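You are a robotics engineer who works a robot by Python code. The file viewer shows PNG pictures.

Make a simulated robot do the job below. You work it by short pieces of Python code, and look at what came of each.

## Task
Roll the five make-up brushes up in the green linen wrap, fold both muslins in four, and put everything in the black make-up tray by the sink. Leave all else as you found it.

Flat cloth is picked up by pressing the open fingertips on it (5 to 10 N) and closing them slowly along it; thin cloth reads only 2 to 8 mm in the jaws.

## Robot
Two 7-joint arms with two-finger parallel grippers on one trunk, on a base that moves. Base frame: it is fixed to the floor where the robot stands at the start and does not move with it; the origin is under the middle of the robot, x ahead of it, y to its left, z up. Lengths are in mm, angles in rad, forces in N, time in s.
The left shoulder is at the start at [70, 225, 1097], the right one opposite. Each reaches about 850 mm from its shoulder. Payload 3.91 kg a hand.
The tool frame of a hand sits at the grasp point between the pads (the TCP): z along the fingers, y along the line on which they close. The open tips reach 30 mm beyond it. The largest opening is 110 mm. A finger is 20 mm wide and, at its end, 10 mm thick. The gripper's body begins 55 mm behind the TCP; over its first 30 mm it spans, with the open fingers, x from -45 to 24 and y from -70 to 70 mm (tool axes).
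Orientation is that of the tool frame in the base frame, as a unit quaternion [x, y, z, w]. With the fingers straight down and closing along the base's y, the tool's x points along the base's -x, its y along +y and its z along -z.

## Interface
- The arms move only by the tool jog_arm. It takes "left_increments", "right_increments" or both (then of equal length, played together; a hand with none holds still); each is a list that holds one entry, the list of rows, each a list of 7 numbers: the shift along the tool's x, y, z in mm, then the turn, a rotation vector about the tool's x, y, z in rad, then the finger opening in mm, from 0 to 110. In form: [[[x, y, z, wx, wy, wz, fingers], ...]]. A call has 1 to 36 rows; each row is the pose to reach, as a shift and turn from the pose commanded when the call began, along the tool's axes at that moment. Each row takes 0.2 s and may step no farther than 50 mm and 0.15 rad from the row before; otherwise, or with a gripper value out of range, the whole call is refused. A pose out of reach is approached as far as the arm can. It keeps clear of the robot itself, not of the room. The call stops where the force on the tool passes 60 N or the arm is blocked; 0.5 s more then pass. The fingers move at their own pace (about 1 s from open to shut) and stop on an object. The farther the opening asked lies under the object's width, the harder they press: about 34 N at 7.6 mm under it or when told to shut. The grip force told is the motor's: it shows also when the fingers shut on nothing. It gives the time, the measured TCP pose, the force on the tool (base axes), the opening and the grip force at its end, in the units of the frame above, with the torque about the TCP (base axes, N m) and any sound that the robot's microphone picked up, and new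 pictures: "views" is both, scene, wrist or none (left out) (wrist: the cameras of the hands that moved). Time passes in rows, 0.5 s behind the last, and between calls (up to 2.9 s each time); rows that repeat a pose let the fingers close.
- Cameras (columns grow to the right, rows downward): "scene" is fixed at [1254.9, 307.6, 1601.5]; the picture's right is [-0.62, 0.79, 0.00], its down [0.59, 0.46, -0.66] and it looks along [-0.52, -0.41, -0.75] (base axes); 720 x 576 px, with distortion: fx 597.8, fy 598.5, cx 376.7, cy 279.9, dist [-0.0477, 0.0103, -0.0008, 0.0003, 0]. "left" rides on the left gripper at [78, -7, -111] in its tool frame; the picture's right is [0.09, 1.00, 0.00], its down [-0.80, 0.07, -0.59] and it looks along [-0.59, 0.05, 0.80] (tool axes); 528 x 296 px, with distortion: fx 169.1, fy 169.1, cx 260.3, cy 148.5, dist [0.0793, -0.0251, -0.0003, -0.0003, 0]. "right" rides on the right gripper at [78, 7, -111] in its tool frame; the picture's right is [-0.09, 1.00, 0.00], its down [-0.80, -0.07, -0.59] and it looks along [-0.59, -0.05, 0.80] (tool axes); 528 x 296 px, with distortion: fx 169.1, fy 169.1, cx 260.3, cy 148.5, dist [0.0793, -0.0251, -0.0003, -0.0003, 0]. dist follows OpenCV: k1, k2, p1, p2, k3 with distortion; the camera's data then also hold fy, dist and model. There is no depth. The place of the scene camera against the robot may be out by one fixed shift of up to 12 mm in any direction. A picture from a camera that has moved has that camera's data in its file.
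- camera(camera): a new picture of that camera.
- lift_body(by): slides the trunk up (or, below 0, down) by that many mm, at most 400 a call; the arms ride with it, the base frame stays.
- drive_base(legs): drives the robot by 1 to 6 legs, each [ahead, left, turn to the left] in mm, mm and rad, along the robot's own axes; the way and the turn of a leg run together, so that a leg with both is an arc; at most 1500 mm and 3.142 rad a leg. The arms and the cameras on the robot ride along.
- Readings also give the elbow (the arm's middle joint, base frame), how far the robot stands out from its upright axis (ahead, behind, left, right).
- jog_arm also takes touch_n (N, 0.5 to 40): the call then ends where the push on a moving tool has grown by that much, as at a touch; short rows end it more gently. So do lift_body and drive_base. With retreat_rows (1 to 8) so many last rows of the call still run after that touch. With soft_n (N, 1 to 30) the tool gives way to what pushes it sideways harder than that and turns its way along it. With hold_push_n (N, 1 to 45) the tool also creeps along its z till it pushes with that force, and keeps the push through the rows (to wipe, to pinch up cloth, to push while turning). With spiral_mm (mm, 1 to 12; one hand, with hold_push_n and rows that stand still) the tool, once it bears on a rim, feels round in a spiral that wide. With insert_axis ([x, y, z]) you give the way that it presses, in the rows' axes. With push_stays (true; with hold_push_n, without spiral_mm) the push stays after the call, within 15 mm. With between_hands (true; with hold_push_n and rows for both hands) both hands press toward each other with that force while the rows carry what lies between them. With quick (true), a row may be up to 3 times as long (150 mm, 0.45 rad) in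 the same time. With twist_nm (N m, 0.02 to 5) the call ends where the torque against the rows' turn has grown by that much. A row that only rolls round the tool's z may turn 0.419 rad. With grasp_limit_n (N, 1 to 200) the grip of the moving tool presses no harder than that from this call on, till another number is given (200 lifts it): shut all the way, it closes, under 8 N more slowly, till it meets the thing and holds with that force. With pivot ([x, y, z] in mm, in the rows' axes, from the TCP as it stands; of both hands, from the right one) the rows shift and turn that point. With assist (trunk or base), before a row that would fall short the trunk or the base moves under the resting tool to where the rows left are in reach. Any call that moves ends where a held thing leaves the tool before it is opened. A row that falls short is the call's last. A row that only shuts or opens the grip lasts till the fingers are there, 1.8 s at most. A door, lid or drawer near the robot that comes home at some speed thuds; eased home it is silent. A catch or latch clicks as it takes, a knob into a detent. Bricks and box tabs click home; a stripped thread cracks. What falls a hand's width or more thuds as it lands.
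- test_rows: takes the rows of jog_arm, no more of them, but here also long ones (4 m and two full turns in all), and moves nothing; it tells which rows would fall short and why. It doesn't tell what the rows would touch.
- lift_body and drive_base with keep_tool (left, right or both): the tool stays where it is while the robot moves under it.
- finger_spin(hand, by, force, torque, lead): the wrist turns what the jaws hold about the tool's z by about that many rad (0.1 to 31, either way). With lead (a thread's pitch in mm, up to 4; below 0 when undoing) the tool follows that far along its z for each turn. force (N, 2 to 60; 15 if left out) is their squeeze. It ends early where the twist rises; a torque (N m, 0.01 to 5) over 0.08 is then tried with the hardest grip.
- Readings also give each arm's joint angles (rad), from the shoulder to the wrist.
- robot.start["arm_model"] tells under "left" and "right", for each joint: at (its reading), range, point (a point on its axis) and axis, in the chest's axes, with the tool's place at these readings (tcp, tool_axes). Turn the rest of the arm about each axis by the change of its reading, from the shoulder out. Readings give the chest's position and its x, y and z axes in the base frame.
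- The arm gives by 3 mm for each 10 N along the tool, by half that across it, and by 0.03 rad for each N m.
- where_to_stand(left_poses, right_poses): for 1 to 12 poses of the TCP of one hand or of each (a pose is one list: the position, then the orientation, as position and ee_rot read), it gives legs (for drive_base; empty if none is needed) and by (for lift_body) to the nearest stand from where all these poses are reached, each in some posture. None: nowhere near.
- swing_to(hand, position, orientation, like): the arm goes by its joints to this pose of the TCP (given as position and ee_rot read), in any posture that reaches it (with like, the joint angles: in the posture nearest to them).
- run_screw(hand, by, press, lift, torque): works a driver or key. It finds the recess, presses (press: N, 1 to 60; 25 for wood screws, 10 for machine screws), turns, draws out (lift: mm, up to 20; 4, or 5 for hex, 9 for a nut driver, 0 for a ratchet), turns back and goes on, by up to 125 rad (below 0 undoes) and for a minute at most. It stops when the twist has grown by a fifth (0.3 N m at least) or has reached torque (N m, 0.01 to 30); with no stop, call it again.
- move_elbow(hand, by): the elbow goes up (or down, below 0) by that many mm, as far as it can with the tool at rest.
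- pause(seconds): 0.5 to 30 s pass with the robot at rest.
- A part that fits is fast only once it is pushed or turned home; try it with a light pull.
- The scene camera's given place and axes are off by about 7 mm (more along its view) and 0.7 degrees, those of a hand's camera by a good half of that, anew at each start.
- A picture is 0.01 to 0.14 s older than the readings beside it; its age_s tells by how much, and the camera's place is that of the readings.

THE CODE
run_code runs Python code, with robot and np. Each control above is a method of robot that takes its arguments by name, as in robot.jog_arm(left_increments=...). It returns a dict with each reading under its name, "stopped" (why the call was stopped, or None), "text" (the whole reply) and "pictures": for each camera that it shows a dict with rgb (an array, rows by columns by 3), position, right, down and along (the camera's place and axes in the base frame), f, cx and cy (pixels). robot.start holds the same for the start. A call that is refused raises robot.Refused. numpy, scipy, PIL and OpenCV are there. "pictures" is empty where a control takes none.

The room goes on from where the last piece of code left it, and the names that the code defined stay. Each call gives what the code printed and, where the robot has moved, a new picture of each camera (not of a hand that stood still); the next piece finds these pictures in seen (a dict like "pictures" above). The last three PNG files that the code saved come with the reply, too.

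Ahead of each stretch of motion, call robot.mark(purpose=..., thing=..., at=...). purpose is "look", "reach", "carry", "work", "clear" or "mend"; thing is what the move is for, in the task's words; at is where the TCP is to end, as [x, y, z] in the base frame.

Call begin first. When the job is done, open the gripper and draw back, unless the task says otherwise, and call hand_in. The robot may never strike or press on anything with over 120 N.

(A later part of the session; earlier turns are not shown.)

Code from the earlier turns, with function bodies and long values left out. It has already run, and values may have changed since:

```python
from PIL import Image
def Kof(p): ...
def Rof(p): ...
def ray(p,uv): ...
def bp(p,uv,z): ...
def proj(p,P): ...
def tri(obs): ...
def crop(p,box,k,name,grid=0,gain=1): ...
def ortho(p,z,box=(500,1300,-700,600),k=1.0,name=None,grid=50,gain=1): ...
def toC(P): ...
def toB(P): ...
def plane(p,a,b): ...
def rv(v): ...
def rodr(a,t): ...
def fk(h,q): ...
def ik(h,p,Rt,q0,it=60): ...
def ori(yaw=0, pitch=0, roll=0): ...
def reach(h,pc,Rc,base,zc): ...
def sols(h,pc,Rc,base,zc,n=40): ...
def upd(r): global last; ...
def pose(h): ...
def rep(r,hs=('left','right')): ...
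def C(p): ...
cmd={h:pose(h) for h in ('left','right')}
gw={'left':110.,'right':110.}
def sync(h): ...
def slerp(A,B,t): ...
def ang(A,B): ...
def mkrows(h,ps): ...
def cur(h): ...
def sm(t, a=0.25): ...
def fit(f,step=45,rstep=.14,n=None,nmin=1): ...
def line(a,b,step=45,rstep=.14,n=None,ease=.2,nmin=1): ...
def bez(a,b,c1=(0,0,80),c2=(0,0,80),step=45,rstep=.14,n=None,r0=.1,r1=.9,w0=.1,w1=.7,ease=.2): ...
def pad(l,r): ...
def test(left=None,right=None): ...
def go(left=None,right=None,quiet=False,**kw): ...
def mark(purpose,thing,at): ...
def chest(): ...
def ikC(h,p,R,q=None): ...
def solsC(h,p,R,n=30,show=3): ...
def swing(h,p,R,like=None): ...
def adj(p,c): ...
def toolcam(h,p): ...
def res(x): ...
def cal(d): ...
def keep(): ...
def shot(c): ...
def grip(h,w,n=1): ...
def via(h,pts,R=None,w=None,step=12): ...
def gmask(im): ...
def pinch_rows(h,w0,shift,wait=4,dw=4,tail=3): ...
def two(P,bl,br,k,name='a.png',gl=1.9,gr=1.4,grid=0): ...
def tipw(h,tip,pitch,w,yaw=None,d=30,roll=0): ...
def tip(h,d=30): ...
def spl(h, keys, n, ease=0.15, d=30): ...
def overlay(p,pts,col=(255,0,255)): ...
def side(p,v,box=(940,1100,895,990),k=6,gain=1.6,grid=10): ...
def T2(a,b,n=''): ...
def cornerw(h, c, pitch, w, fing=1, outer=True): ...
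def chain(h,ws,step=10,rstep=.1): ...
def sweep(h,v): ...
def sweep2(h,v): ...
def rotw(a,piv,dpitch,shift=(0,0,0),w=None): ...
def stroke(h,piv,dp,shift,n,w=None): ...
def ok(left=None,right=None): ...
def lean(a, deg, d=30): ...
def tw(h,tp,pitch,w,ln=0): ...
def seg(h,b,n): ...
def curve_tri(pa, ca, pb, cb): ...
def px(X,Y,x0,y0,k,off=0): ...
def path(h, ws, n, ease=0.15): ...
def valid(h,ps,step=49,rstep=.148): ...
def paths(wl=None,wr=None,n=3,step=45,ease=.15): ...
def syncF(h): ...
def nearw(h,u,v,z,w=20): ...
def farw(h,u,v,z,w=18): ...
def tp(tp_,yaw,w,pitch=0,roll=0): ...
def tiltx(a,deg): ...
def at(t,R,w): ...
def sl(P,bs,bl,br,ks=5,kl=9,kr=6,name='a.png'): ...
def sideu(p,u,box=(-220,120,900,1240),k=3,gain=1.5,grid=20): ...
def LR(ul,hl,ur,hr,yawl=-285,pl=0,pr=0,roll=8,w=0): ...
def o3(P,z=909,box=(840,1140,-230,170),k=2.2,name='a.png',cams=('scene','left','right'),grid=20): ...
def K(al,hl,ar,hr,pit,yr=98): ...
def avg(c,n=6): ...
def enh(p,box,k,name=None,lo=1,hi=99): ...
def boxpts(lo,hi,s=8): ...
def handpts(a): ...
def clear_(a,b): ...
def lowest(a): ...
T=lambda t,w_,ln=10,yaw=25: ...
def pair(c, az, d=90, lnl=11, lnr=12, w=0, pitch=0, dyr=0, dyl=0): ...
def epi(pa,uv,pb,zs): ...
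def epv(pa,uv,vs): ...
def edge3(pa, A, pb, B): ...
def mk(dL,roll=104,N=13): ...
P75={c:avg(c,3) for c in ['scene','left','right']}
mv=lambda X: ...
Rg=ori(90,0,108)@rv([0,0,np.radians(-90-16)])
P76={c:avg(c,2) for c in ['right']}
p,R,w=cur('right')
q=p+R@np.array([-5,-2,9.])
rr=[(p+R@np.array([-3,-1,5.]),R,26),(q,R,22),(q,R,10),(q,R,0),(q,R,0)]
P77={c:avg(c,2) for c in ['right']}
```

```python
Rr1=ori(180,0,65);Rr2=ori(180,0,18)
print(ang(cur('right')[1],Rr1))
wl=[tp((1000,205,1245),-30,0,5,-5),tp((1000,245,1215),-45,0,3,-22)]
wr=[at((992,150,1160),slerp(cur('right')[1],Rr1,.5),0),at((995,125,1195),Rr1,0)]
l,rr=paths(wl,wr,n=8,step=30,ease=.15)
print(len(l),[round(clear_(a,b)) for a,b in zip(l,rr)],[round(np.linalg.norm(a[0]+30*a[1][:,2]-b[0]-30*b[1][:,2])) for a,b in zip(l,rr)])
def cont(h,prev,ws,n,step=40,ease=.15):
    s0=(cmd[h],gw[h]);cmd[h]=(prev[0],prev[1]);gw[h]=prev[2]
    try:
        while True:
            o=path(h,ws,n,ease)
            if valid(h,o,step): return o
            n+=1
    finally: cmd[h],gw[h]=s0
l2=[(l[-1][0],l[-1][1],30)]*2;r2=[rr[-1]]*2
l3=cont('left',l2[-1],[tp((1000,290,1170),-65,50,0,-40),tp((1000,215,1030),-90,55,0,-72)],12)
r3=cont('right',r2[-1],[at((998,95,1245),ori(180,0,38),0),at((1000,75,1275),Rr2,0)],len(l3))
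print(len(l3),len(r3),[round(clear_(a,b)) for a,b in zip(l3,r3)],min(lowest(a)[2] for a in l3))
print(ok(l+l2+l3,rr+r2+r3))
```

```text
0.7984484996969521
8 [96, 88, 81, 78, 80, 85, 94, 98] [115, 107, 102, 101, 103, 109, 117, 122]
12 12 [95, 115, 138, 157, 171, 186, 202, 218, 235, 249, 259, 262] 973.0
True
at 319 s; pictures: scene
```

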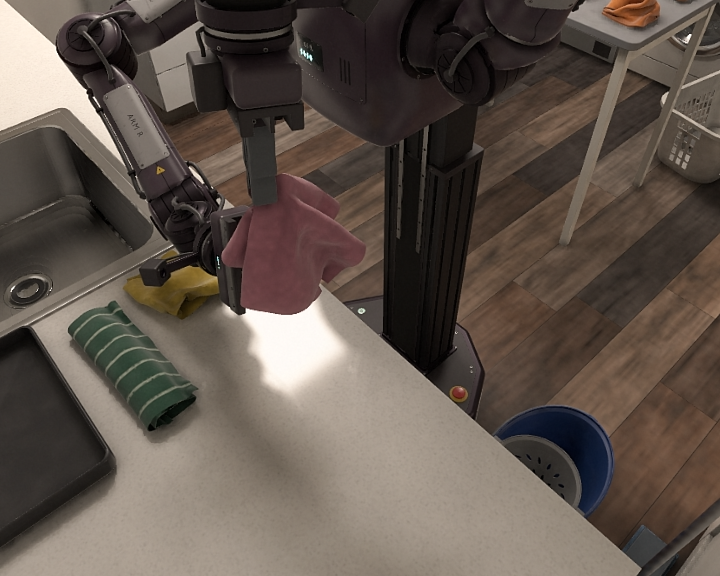

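```python
mark('work','pink muslin: hang it by a corner',r3[-1][0])
r=go(l+l2,rr+r2)
if not r['stopped']:
    mark('reach','pink muslin: second corner',l3[-1][0])
    r=go(l3,r3)
```

```text
t 321.9 stopped None
  left [ 998.6  256.8 1244.9] z [ 0.05 -0.37 -0.93] x [-0.69  0.66 -0.3 ] F [-0.6 -0.7  0.4] w 29.6 gf 0.1 q [-0.03  2.34  0.15  1.71 -1.25  1.12  1.25]
  right [ 993.9   96.4 1207.7] z [-0.    0.91 -0.42] x [1. 0. 0.] F [ 0.4 -1.5  0. ] w 1.7 gf 20.7 q [ 1.97  0.34 -1.81  1.83 -0.2   0.22  0.26]
t 325.5 stopped None
  left [1000.2  243.5 1040.5] z [ 0.   -0.95 -0.31] x [-0.    0.31 -0.95] F [-1.7  1.1  1.3] w 55.6 gf 0.1 q [-0.67  1.76  0.19  1.56 -0.47  1.38  0.64]
  right [ 999.    64.9 1303.7] z [-0.    0.31 -0.95] x [1.   0.01 0.  ] F [-0.3 -1.6  1.1] w 1.7 gf 20.8 q [ 2.58 -0.12 -1.96  1.27 -0.79  1.11  0.28]
at 326 s; pictures: scene, right, left
```

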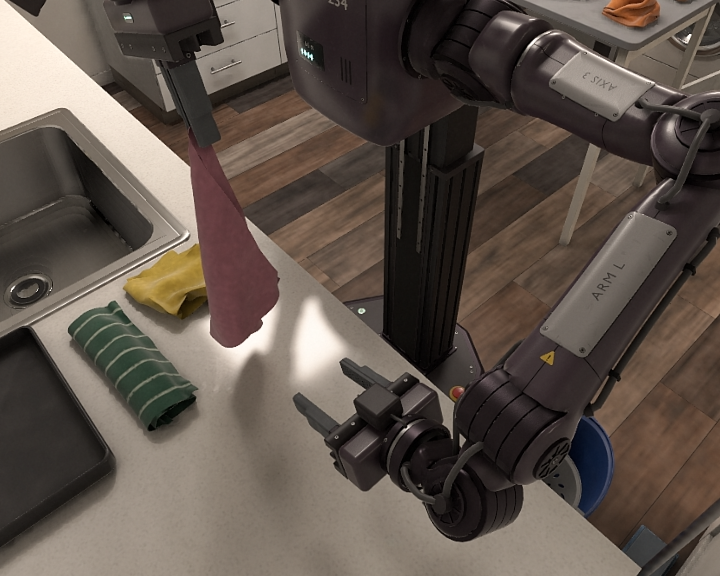

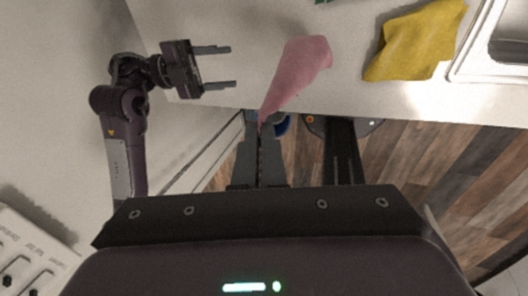

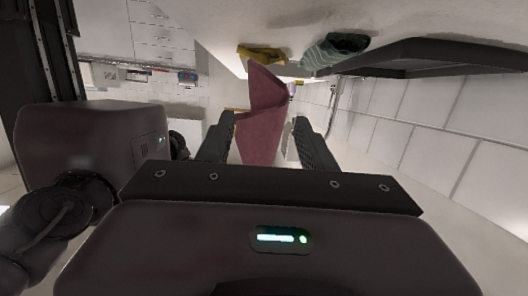

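```python
P78={c:avg(c,2) for c in ['scene','left','right']}
sl(P78,(175,120,300,360),(220,45,310,170),(250,25,345,135),4,7,7,name='a.png')
```

```text
at 328 s; pictures: a.png
```

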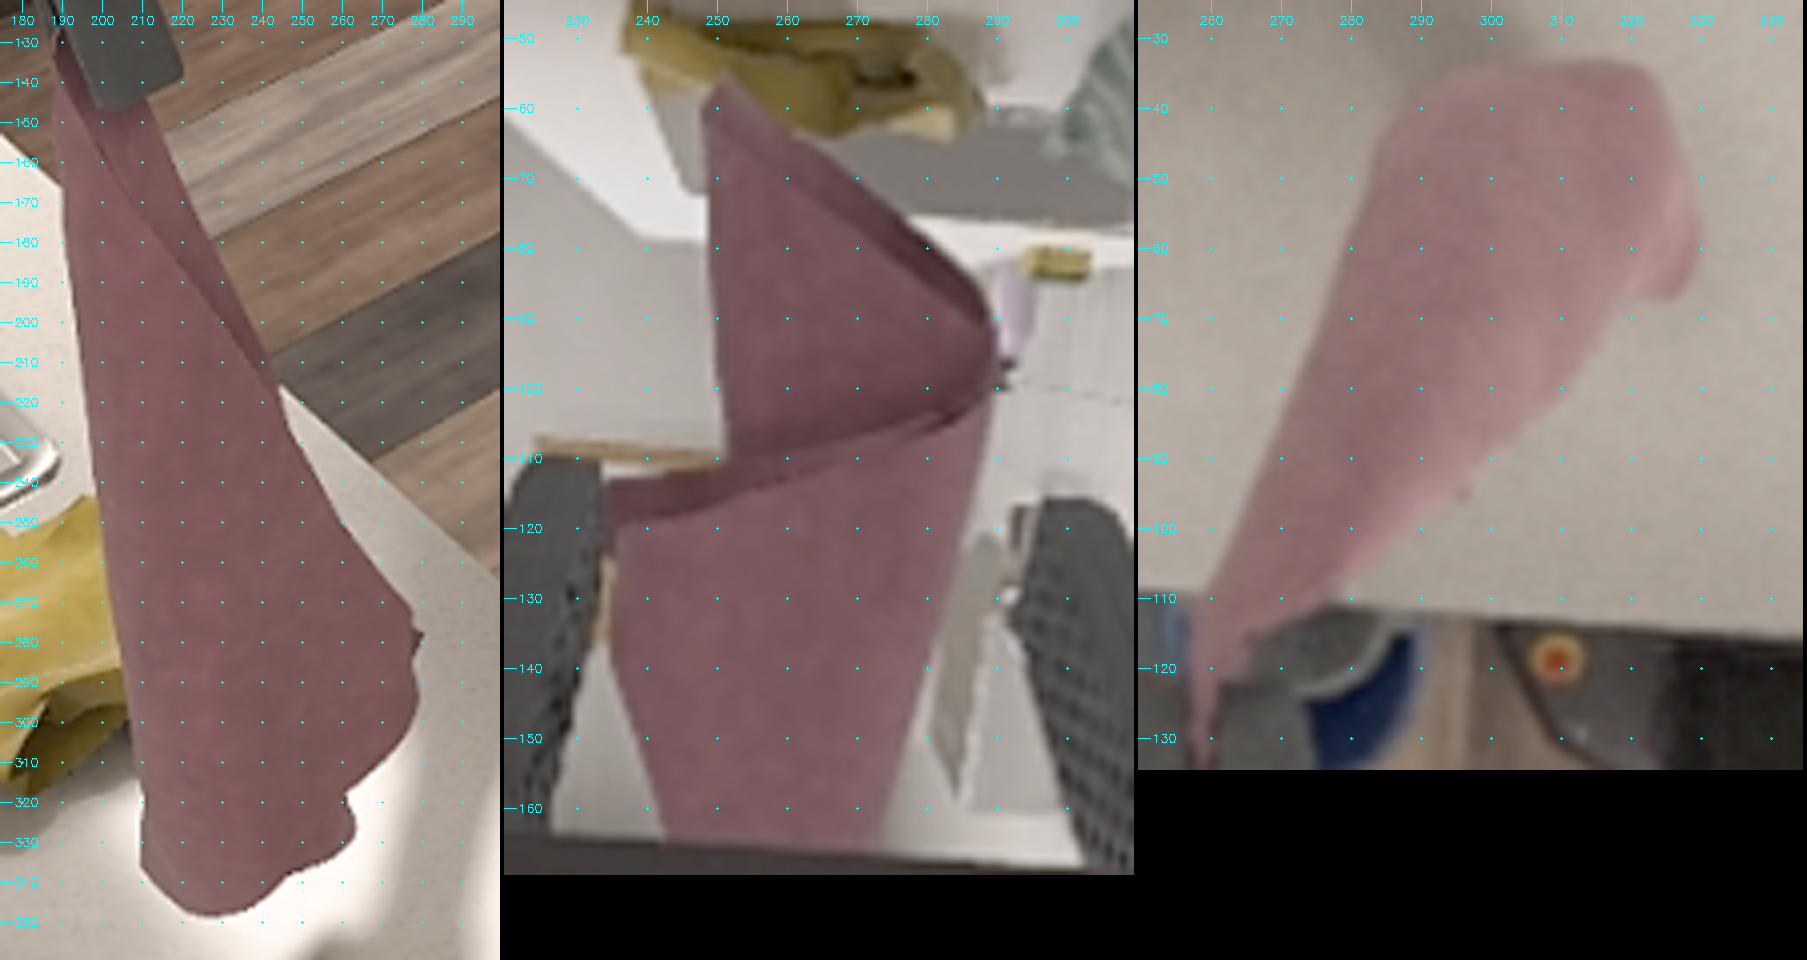

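```python
P79={c:avg(c,4) for c in ['scene','left','right']}
S,Lc,Rc=P79['scene'],P79['left'],P79['right']
a=enh(S,(225,190,295,330),7,lo=.5,hi=99.5);b=enh(Lc,(220,85,300,165),11,lo=.5,hi=99.5);c=enh(Rc,(255,60,335,125),8,lo=.5,hi=99.5)
H=max(len(x) for x in (a,b,c));Image.fromarray(np.hstack([np.pad(x,((0,H-len(x)),(0,4),(0,0))) for x in (a,b,c)])).save('a.png')
def epz(pa,uv,zs,others):
    for z in zs:
        X=np.array(bp(pa,uv,z)).ravel();print('   ',X.round(),[proj(o,X)[0].round(1) for o in others],np.linalg.norm(X-tip('right')).round())
for uv in [(280.5,278),(277,272),(279,293)]:
    print(uv);epz(S,uv,range(1010,1080,12),[Lc,Rc])
print('bottom',tri([(S,(263,325)),(Lc,(251,55))]))
```

```text
(280.5, 278)
    [ 932.   46. 1010.] [array([221.7,  90.7]), array([311. ,  97.6])] 275.0
    [ 937.   56. 1022.] [array([223.8,  98.3]), array([306.1,  97.1])] 261.0
    [ 943.   66. 1034.] [array([225.9, 106. ]), array([301.1,  96.5])] 248.0
    [ 948.   75. 1046.] [array([228.1, 114. ]), array([295.7,  95.9])] 235.0
    [ 953.   85. 1058.] [array([230.3, 122.2]), array([290.1,  95.3])] 222.0
    [ 959.   94. 1070.] [array([232.7, 130.7]), array([284.2,  94.6])] 210.0
(277, 272)
    [ 929.   35. 1010.] [array([221.1,  90.5]), array([316.3,  99.1])] 277.0
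    [ 934.   44. 1022.] [array([223.2,  97.8]), array([311.5,  98.6])] 263.0
    [ 940.   54. 1034.] [array([225.2, 105.3]), array([306.4,  98. ])] 249.0
    [ 945.   64. 1046.] [array([227.4, 113. ]), array([301.1,  97.4])] 236.0
    [ 951.   74. 1058.] [array([229.6, 121. ]), array([295.5,  96.8])] 223.0
    [ 956.   84. 1070.] [array([231.8, 129.2]), array([289.5,  96.1])] 210.0
(279, 293)
    [ 949.   66. 1010.] [array([229.8,  91.7]), array([302.7,  89.7])] 270.0
    [ 954.   75. 1022.] [array([231.9,  99.7]), array([297.8,  89.2])] 257.0
    [ 959.   84. 1034.] [array([234.1, 107.9]), array([292.6,  88.6])] 245.0
    [ 964.   93. 1046.] [array([236.4, 116.3]), array([287.2,  87.9])] 233.0
    [ 969.  102. 1058.] [array([238.7, 125. ]), array([281.5,  87.2])] 221.0
    [ 974.  112. 1070.] [array([241.1, 133.9]), array([275.5,  86.5])] 210.0
bottom (array([977.79,  52.35, 951.68]), [array([-1.7,  1.8]), array([-1.9,  0.6])])
at 328 s; pictures: none, as the robot has not moved
```

```python
Image.fromarray(np.hstack([np.pad(x,((0,H-len(x)),(0,4),(0,0))) for x in (a,b,c)])).save('z1.png')
sl(P79,(225,190,295,330),(215,85,295,165),(255,60,335,125),6,10,7,name='z2.png')
```

```text
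at 328 s; pictures: z2.png
```

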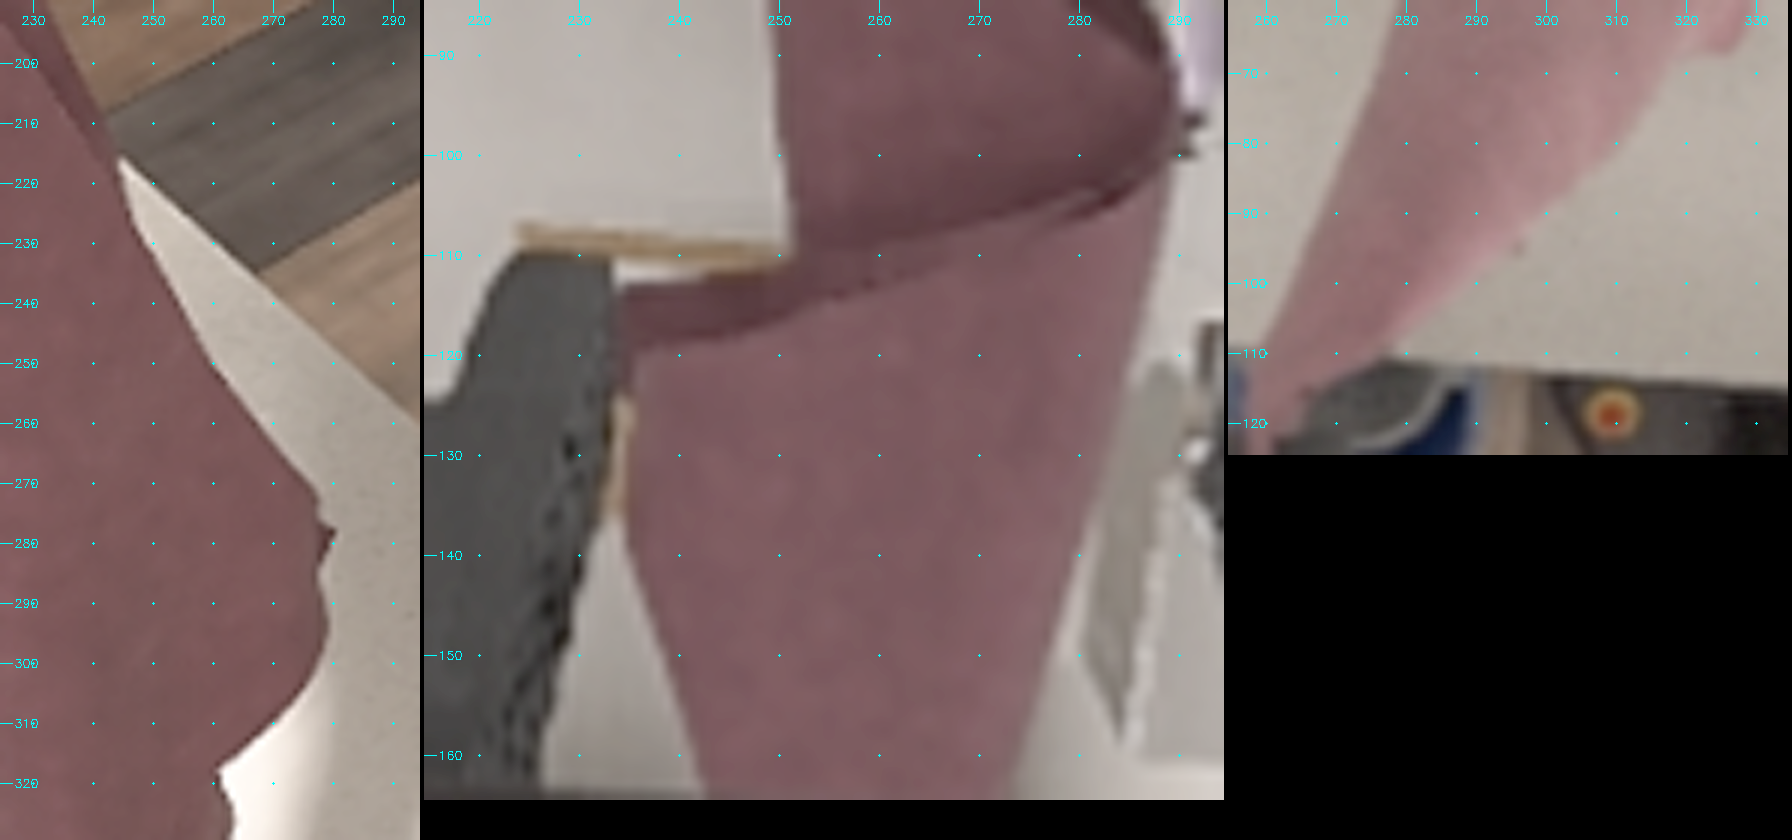

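```python
R0_=cur('right');tr0=tip('right');N=14
Rend=rv([0,0,-np.pi/2])@R0_[1]
Rend=slerp(Rend,ori(90,0,10),.4)
rr=[at(tr0+np.array([0,-5,0.])*sm(i/N,.2),slerp(R0_[1],Rend,sm(i/N,.2)),0) for i in range(1,N+1)]
l=line(cur('left'),tp((998,178,1062),-90,40,0,-76),n=N)
print(valid('right',rr,45))
mark('reach','pink muslin: second corner',l[-1][0])
if ok(l,rr): r=go(l,rr)
```

```text
True
TEST: right hand would fall short: row 11, 12, 13, 14 (row 11: the arm would meet the robot's body; short by 0.0 mm and 0.14 rad; the last pose is in reach with the trunk moved by 150.0 mm; with assist the robot looks for a place from which the rows are in reach)
at 328 s; pictures: scene
```

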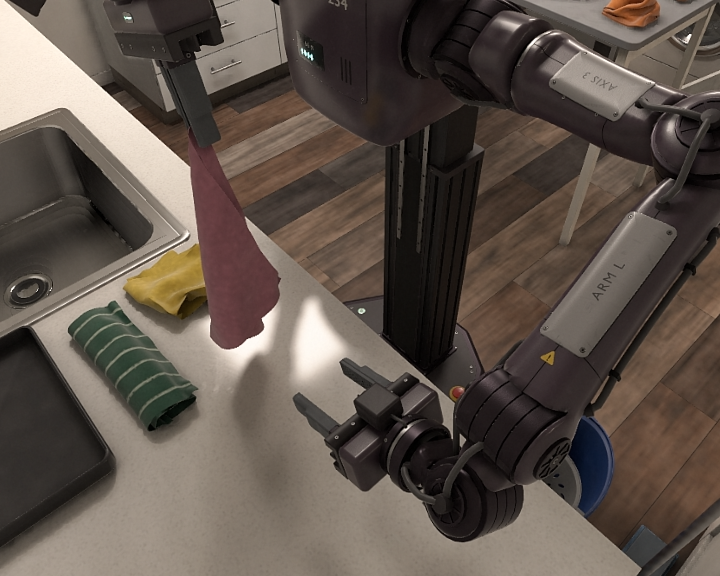

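```python
P80={c:avg(c,1) for c in ['scene','left','right']}
sl(P80,(190,220,310,380),(215,45,315,170),(215,25,305,135),5,7,6,name='a.png')
```

```text
at 328 s; pictures: a.png
```

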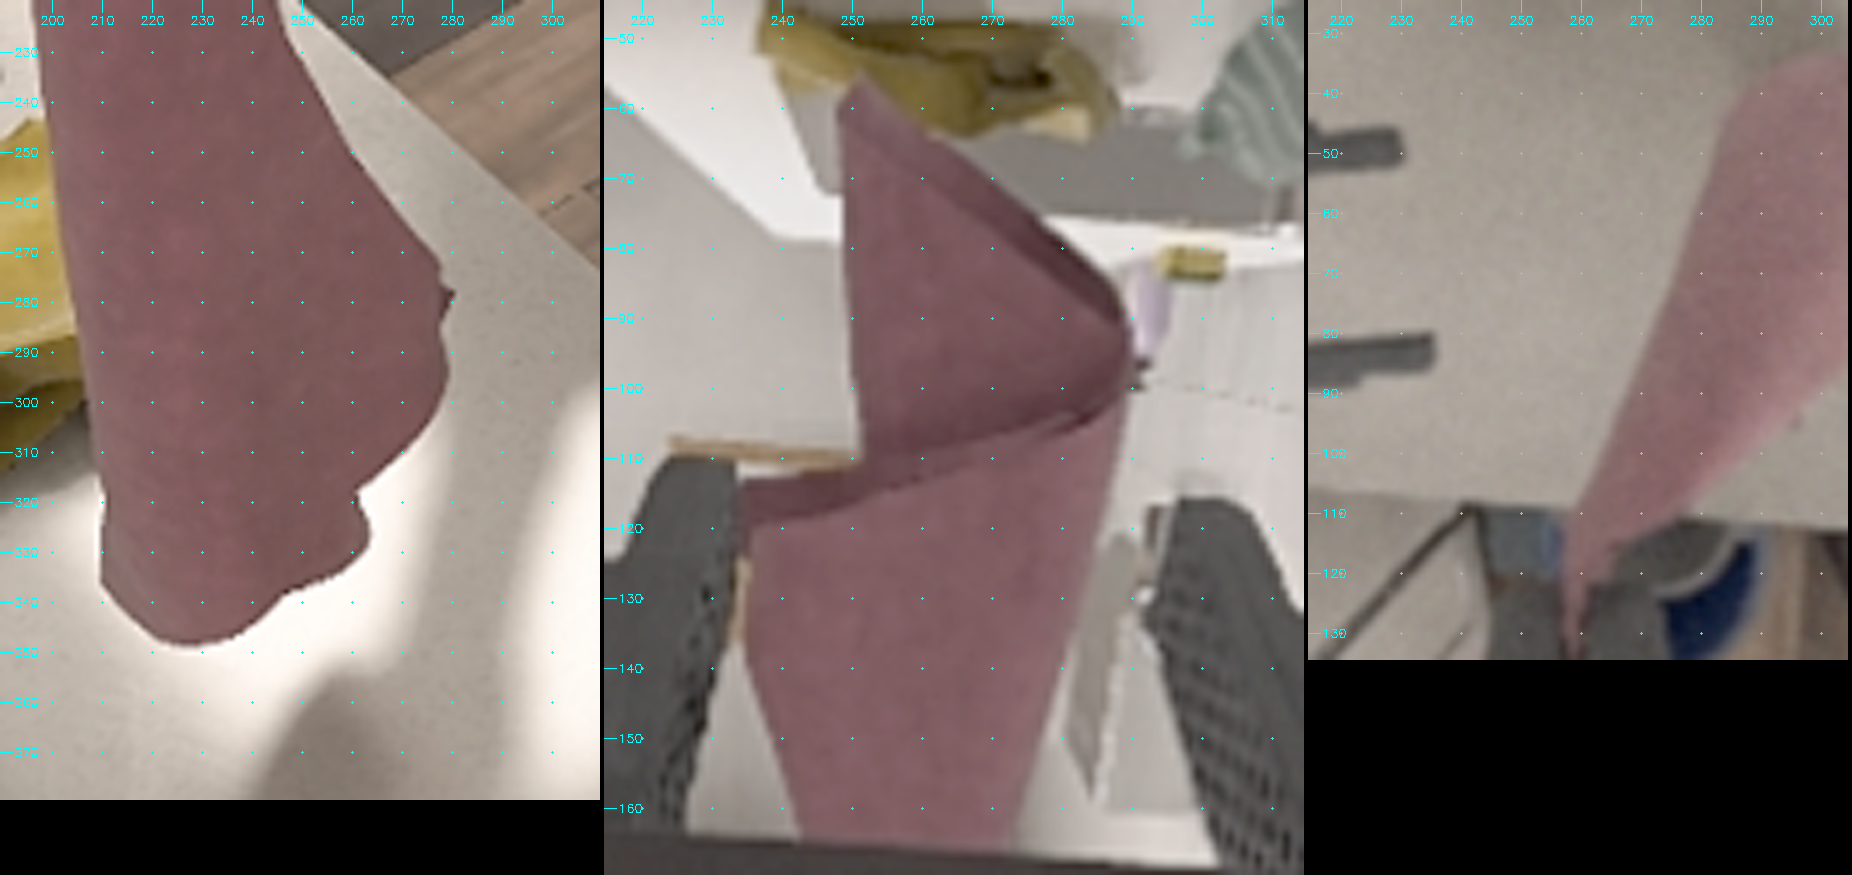

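```python
Rend=ori(92,0,18)
rr=[at(tr0+np.array([0,-5,0.])*sm(i/N,.2),slerp(R0_[1],Rend,sm(i/N,.2)),0) for i in range(1,N+1)]
mark('reach','pink muslin: second corner',l[-1][0])
if ok(l,rr):
    r=go(l,rr);upd(robot.pause(seconds=1.5))
    P80={c:avg(c,1) for c in ['scene','left','right']}
    sl(P80,(190,220,310,380),(215,45,315,170),(215,25,305,135),5,7,6,name='a.png')
```

```text
t 331.0 stopped None
  left [ 998.5  207.4 1070.9] z [ 0.   -0.97 -0.24] x [ 0.    0.24 -0.97] F [-1.8  1.5 -0.1] w 40.6 gf 0.1 q [-0.56  1.68  0.22  1.68 -0.55  1.32  0.69]
  right [ 999.3   60.4 1304.1] z [-0.    0.31 -0.95] x [ 0.04 -0.95 -0.31] F [ 0.3 -1.2 -0.2] w 1.7 gf 20.6 q [ 2.45 -0.14 -1.75  1.14 -1.23  0.98  1.5 ]
at 333 s; pictures: scene, right, left, a.png
```

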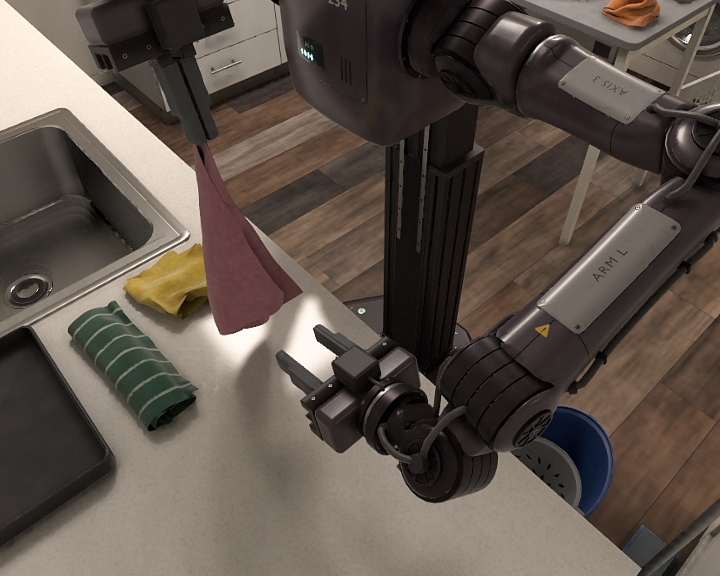

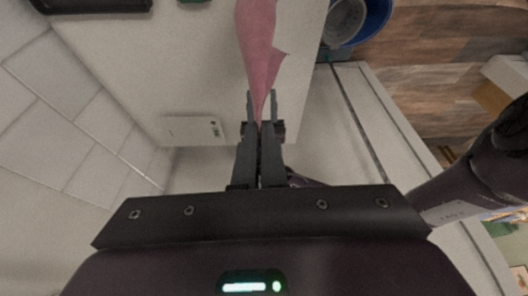

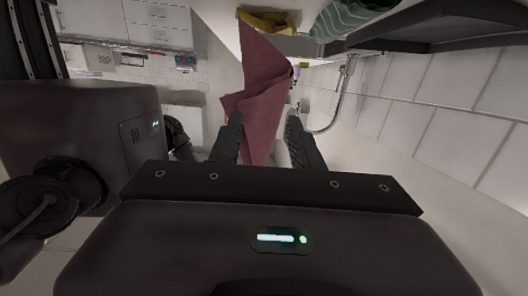

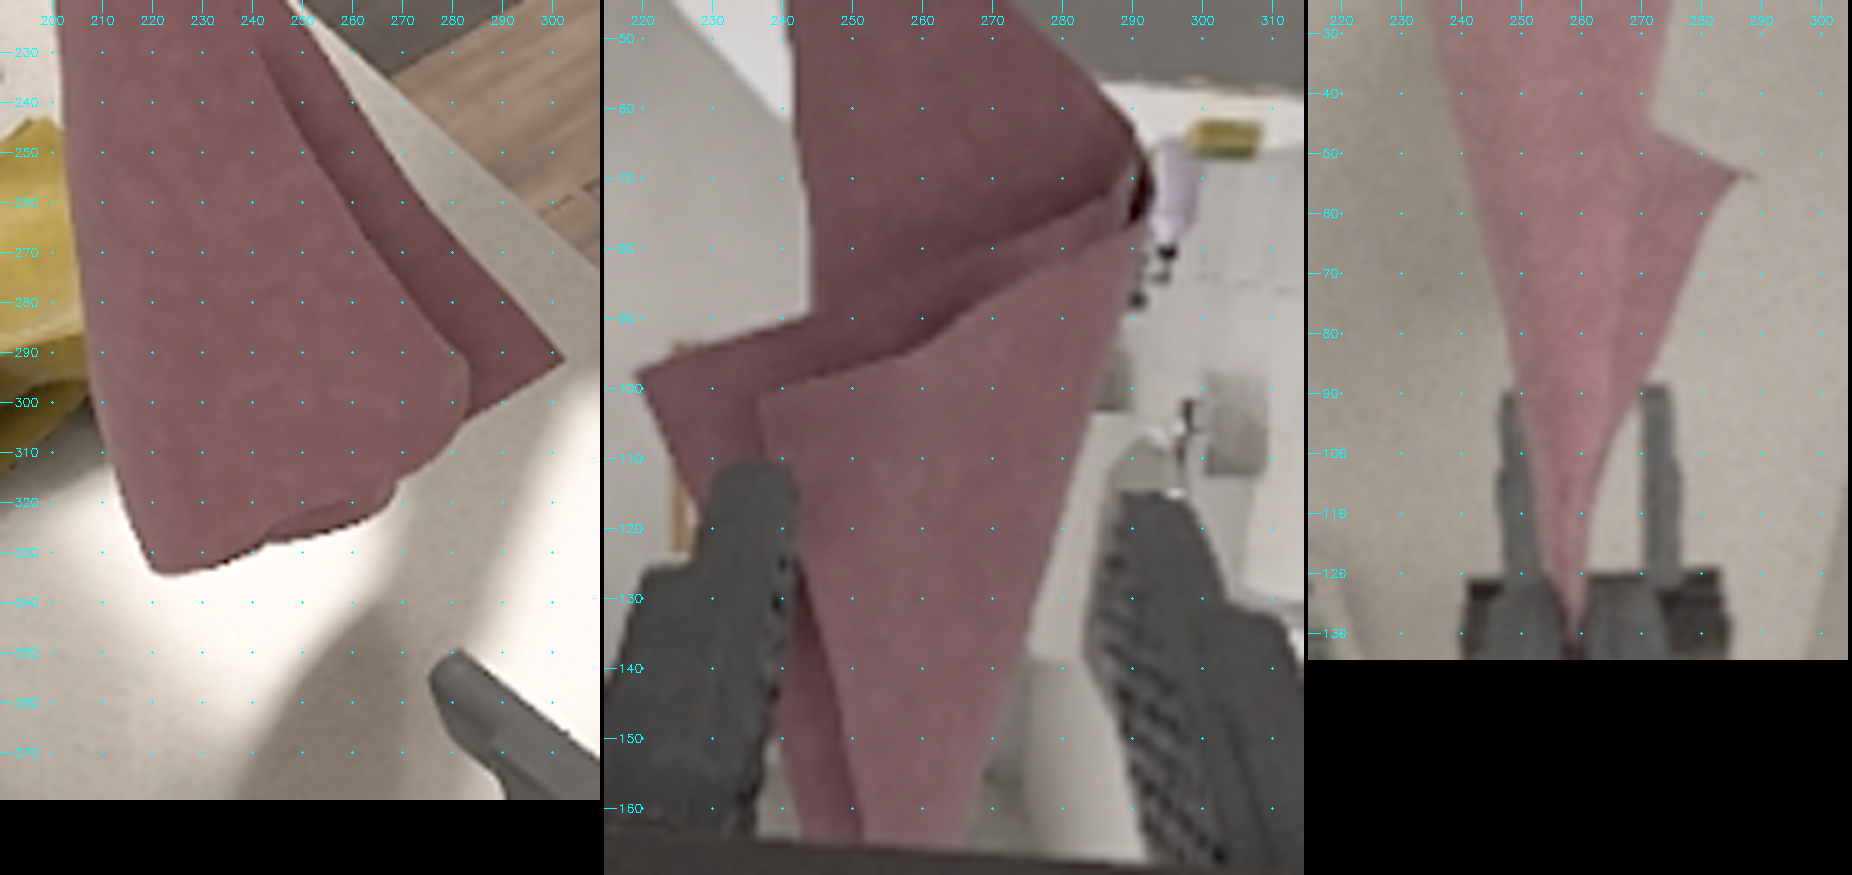

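```python
P81={c:avg(c,2) for c in ['scene','left','right']}
sl(P81,(190,220,310,380),(205,45,315,170),(215,25,305,135),5,6,6,name='a.png')
S,Lc,Rc=P80['scene'],P80['left'],P80['right']
print('inner',tri([(S,(302.5,291.5)),(Lc,(218.7,97.5)),(Rc,(289.5,54))]))
print('outer',tri([(S,(283,296)),(Lc,(236.5,101.5))]))
print('bottom edge',edge3(S,[(296,295.5),(290,299),(284,302.5)],Lc,[(218.7,97.5),(244,89.5),(262,82.5)]))
print('side edge',edge3(S,[(296,283),(285,269),(270,249)],Lc,[(218.7,97.5),(228,118),(238,150),(243,165)]))
print('outer bottom',edge3(S,[(282,303),(277,309),(269,315),(255,323),(243,328)],Lc,[(236.5,101.5),(258,94.5),(270,86),(291,77)]))
```

```text
inner (array([ 944.27,  113.63, 1051.73]), [array([-0.5, -0.8]), array([-1. , -0.8]), array([-0.7,  0.5])])
outer (array([ 967.14,  107.78, 1056.04]), [array([ 0.3, -0.3]), array([ 0.3, -0.1])])
bottom edge [(array([1100.,  356., 1380.]), np.float64(0.4)), (array([1103.,  355., 1380.]), np.float64(2.1)), (array([1107.,  355., 1380.]), np.float64(2.9))]
side edge [(array([ 952.,  115., 1073.]), np.float64(2.5)), (array([ 954.,   99., 1086.]), np.float64(1.8)), (array([ 956.,   77., 1104.]), np.float64(0.9))]
outer bottom [(array([1107.,  355., 1380.]), np.float64(3.1)), (array([1110.,  354., 1378.]), np.float64(3.8)), (array([1115.,  354., 1377.]), np.float64(3.3)), (array([1123.,  354., 1378.]), np.float64(3.4)), (array([1128.,  353., 1379.]), np.float64(3.5))]
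at 333 s; pictures: a.png
```

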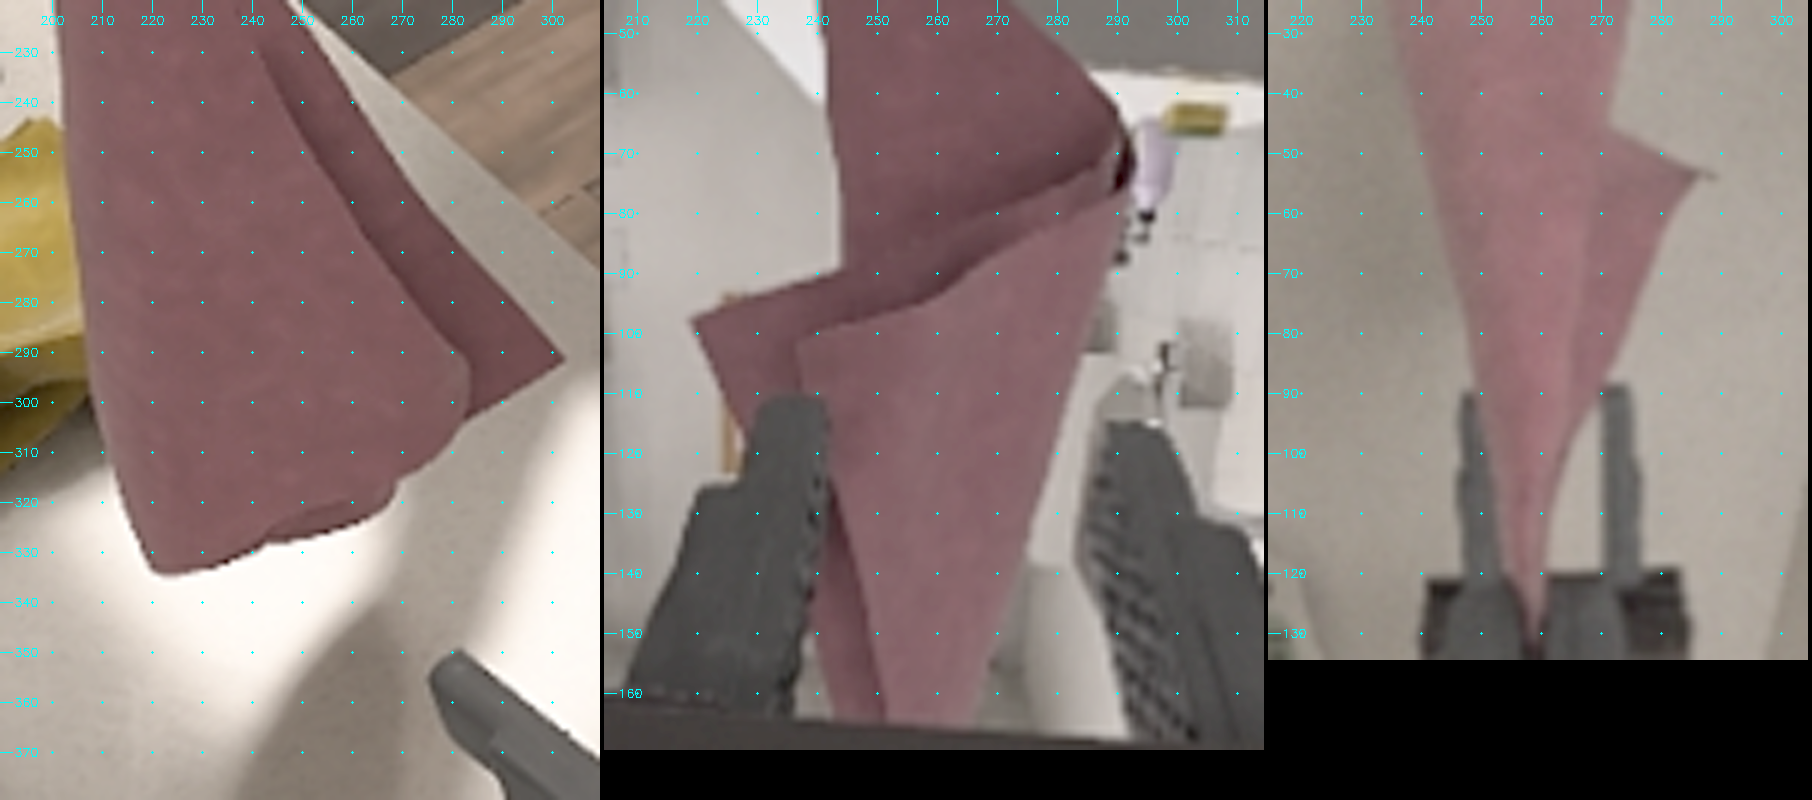

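```python
print(bp(Rc,(271,45.5),1042),bp(Rc,(286,53),1050))
R0_=cur('right');tr0=tip('right');N=9
Rend=ori(50,0,18)
rr=[at(tr0+np.array([25,0,0.])*sm(i/N,.25),slerp(R0_[1],Rend,sm(i/N,.25)),0) for i in range(1,N+1)]
Rg=rv([0,0,np.radians(24)])@ori(-90,0,-78);print(Rg.round(2))
l=line(cur('left'),at((968,170,1066),Rg,34),n=N)
mark('reach','pink muslin: second corner',l[-1][0])
if ok(l+[at((980,143,1062),Rg,30),at((990,118,1058),Rg,30)],rr):
    r=go(l,rr);upd(robot.pause(seconds=1.5))
    P82={c:avg(c,1) for c in ['scene','left','right']}
    sl(P82,(170,220,330,380),(205,45,335,170),(215,15,305,135),4,6,5,name='a.png')
```

```text
[[ 976.63  101.07 1042.  ]] [[ 949.44  111.53 1050.  ]]
[[-0.08  0.91  0.4 ]
 [ 0.19  0.41 -0.89]
 [-0.98 -0.   -0.21]]
t 334.9 stopped None
  left [ 955.8  197.  1074.6] z [ 0.4  -0.89 -0.21] x [-0.09  0.19 -0.98] F [-1.1  0.8  1.1] w 34.6 gf 0.0 q [-0.58  0.89  0.78  2.   -1.21  0.75  0.61]
  right [1024.3   60.5 1303.6] z [-0.    0.31 -0.95] x [-0.64 -0.73 -0.24] F [ 0.8 -0.8  0.7] w 1.7 gf 20.3 q [ 2.46 -0.19 -1.85  1.04 -1.19  1.06  2.18]
at 336 s; pictures: scene, right, left, a.png
```

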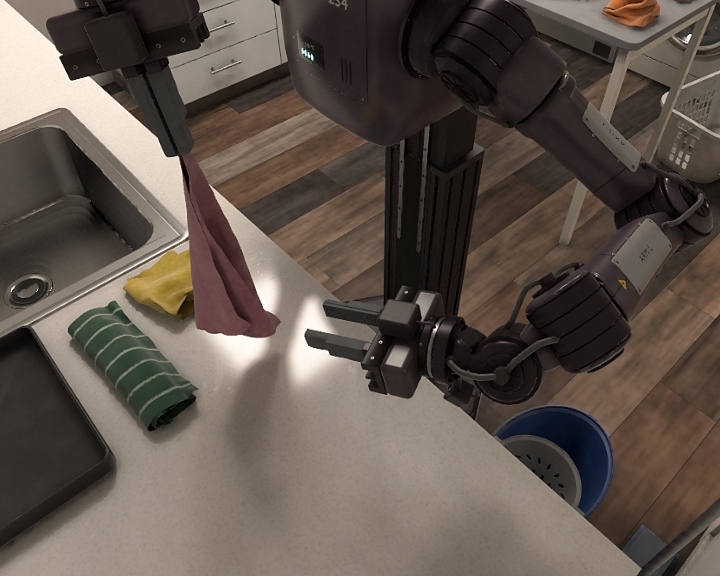

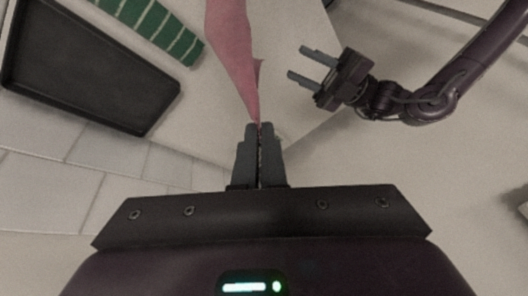

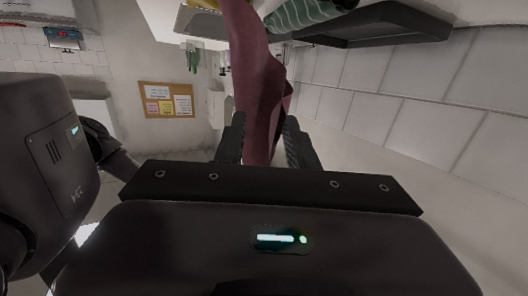

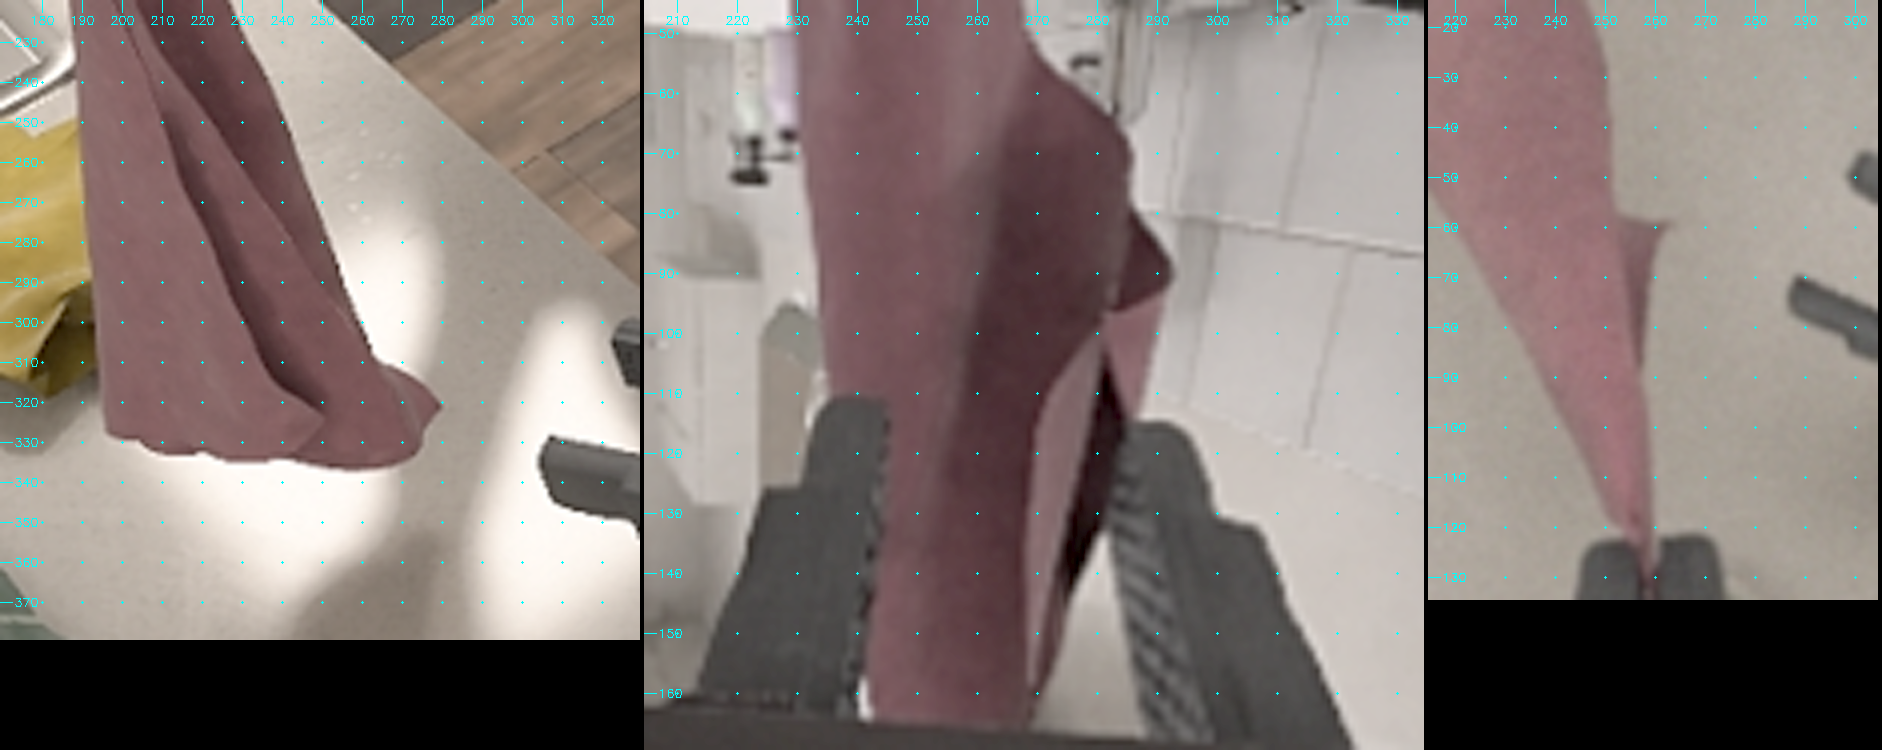

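```python
P83={c:avg(c,3) for c in ['scene','left','right']}
sl(P83,(205,270,295,350),(245,45,305,165),(235,40,285,100),8,8,9,name='a.png')
S,Lc,Rc=P83['scene'],P83['left'],P83['right']
epz(Rc,(263.5,59),range(1030,1070,8),[S,Lc])
print('outer');epz(S,(250,323.5),range(1030,1080,10),[Lc,Rc])
```

```text
[1007.  141. 1030.] [array([276.1, 344.4]), array([287.7,  78.1])] 256.0
    [1006.  137. 1038.] [array([273.8, 337.9]), array([284. ,  85.8])] 247.0
    [1005.  133. 1046.] [array([271.6, 331.4]), array([280.5,  92.9])] 238.0
    [1004.  130. 1054.] [array([269.3, 324.8]), array([277.3,  99.6])] 230.0
    [1003.  126. 1062.] [array([267. , 318.1]), array([274.2, 105.9])] 221.0
outer
    [1011.   95. 1030.] [array([271.1,  75.6]), array([245.6,  42.9])] 247.0
    [1014.  103. 1040.] [array([275.1,  84.7]), array([248.2,  49.6])] 237.0
    [1018.  110. 1050.] [array([279.1,  93.8]), array([250.8,  56.3])] 229.0
    [1021.  117. 1060.] [array([283.2, 102.9]), array([253.4,  62.9])] 220.0
    [1024.  125. 1070.] [array([287.2, 112. ]), array([255.9,  69.5])] 212.0
at 337 s; pictures: a.png
```

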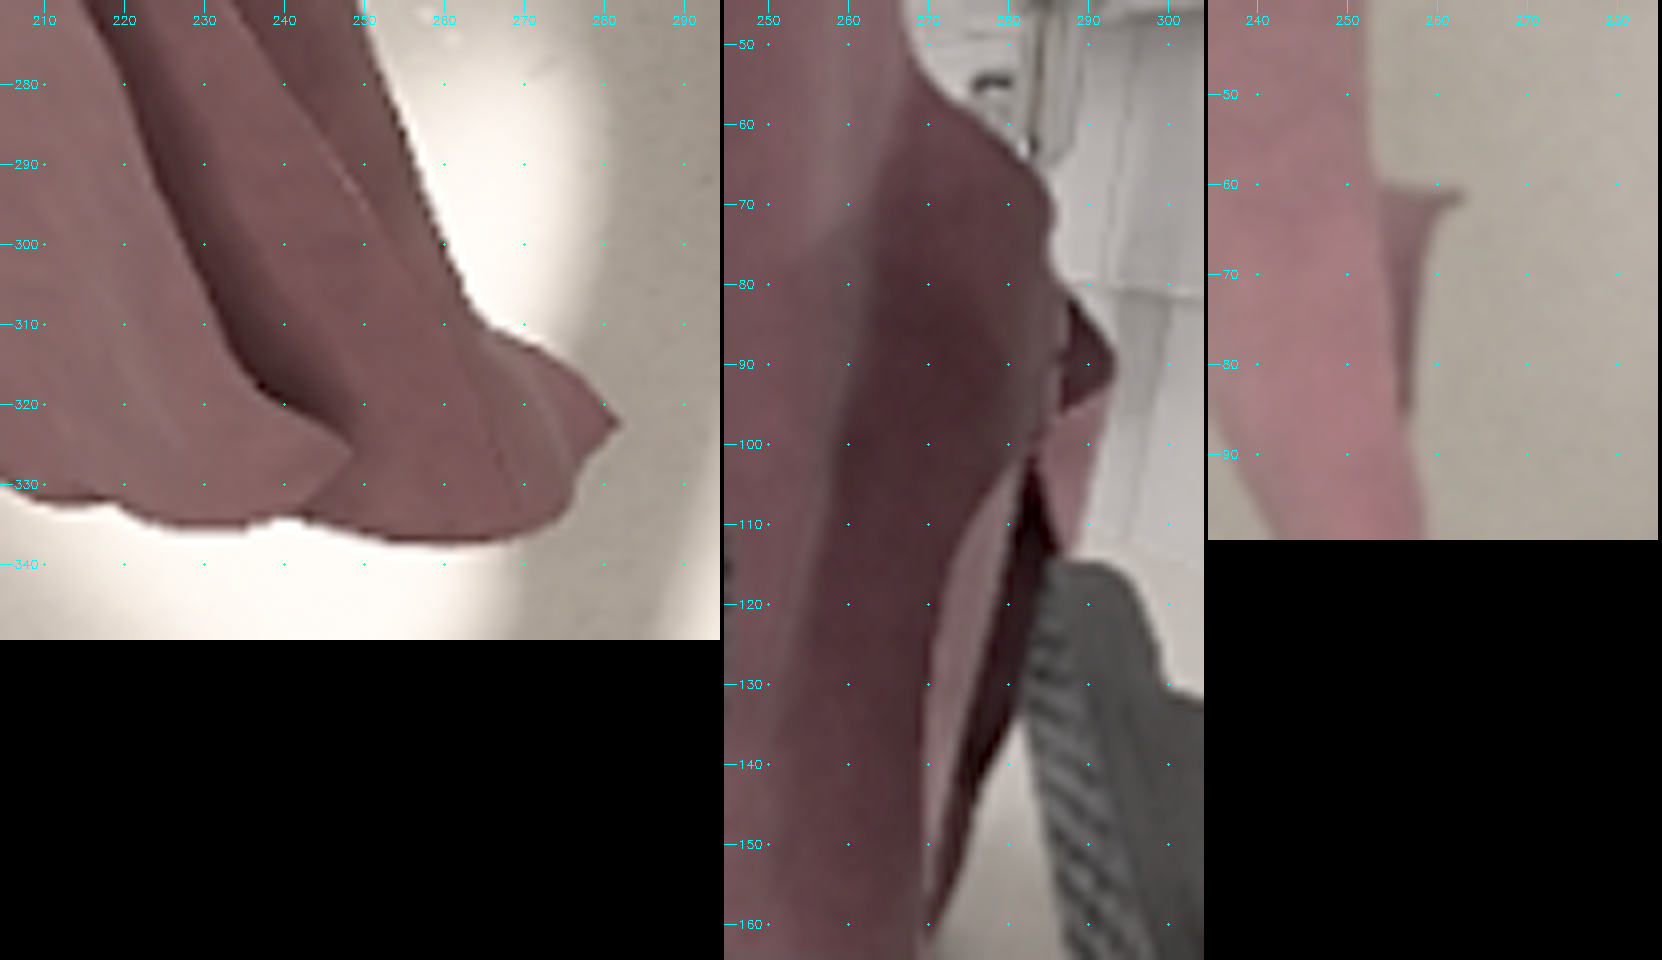

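```python
Rg=rv([0,0,np.radians(24)])@ori(-90,0,-82)
c=np.array([1006,134,1050.])
l,_=paths([at(c-28*Rg[:,2],Rg,30),at(c-5*Rg[:,2],Rg,28)],None,n=5,step=18)
mark('reach','pink muslin: second corner',l[-1][0])
if ok(l): r=go(l)
P84={c_:avg(c_,3) for c_ in ['scene','left','right']}
sl(P84,(205,270,315,360),(230,65,305,165),(235,40,295,100),7,8,9,name='a.png')
```

```text
t 338.1 stopped None
  left [ 991.   166.  1057.7] z [ 0.4  -0.9  -0.14] x [-0.06  0.12 -0.99] F [-1.4  1.9  1.4] w 28.6 gf 0.0 q [-0.44  0.9   0.54  1.95 -1.07  0.7   0.62]
at 338 s; pictures: scene, left, a.png
```

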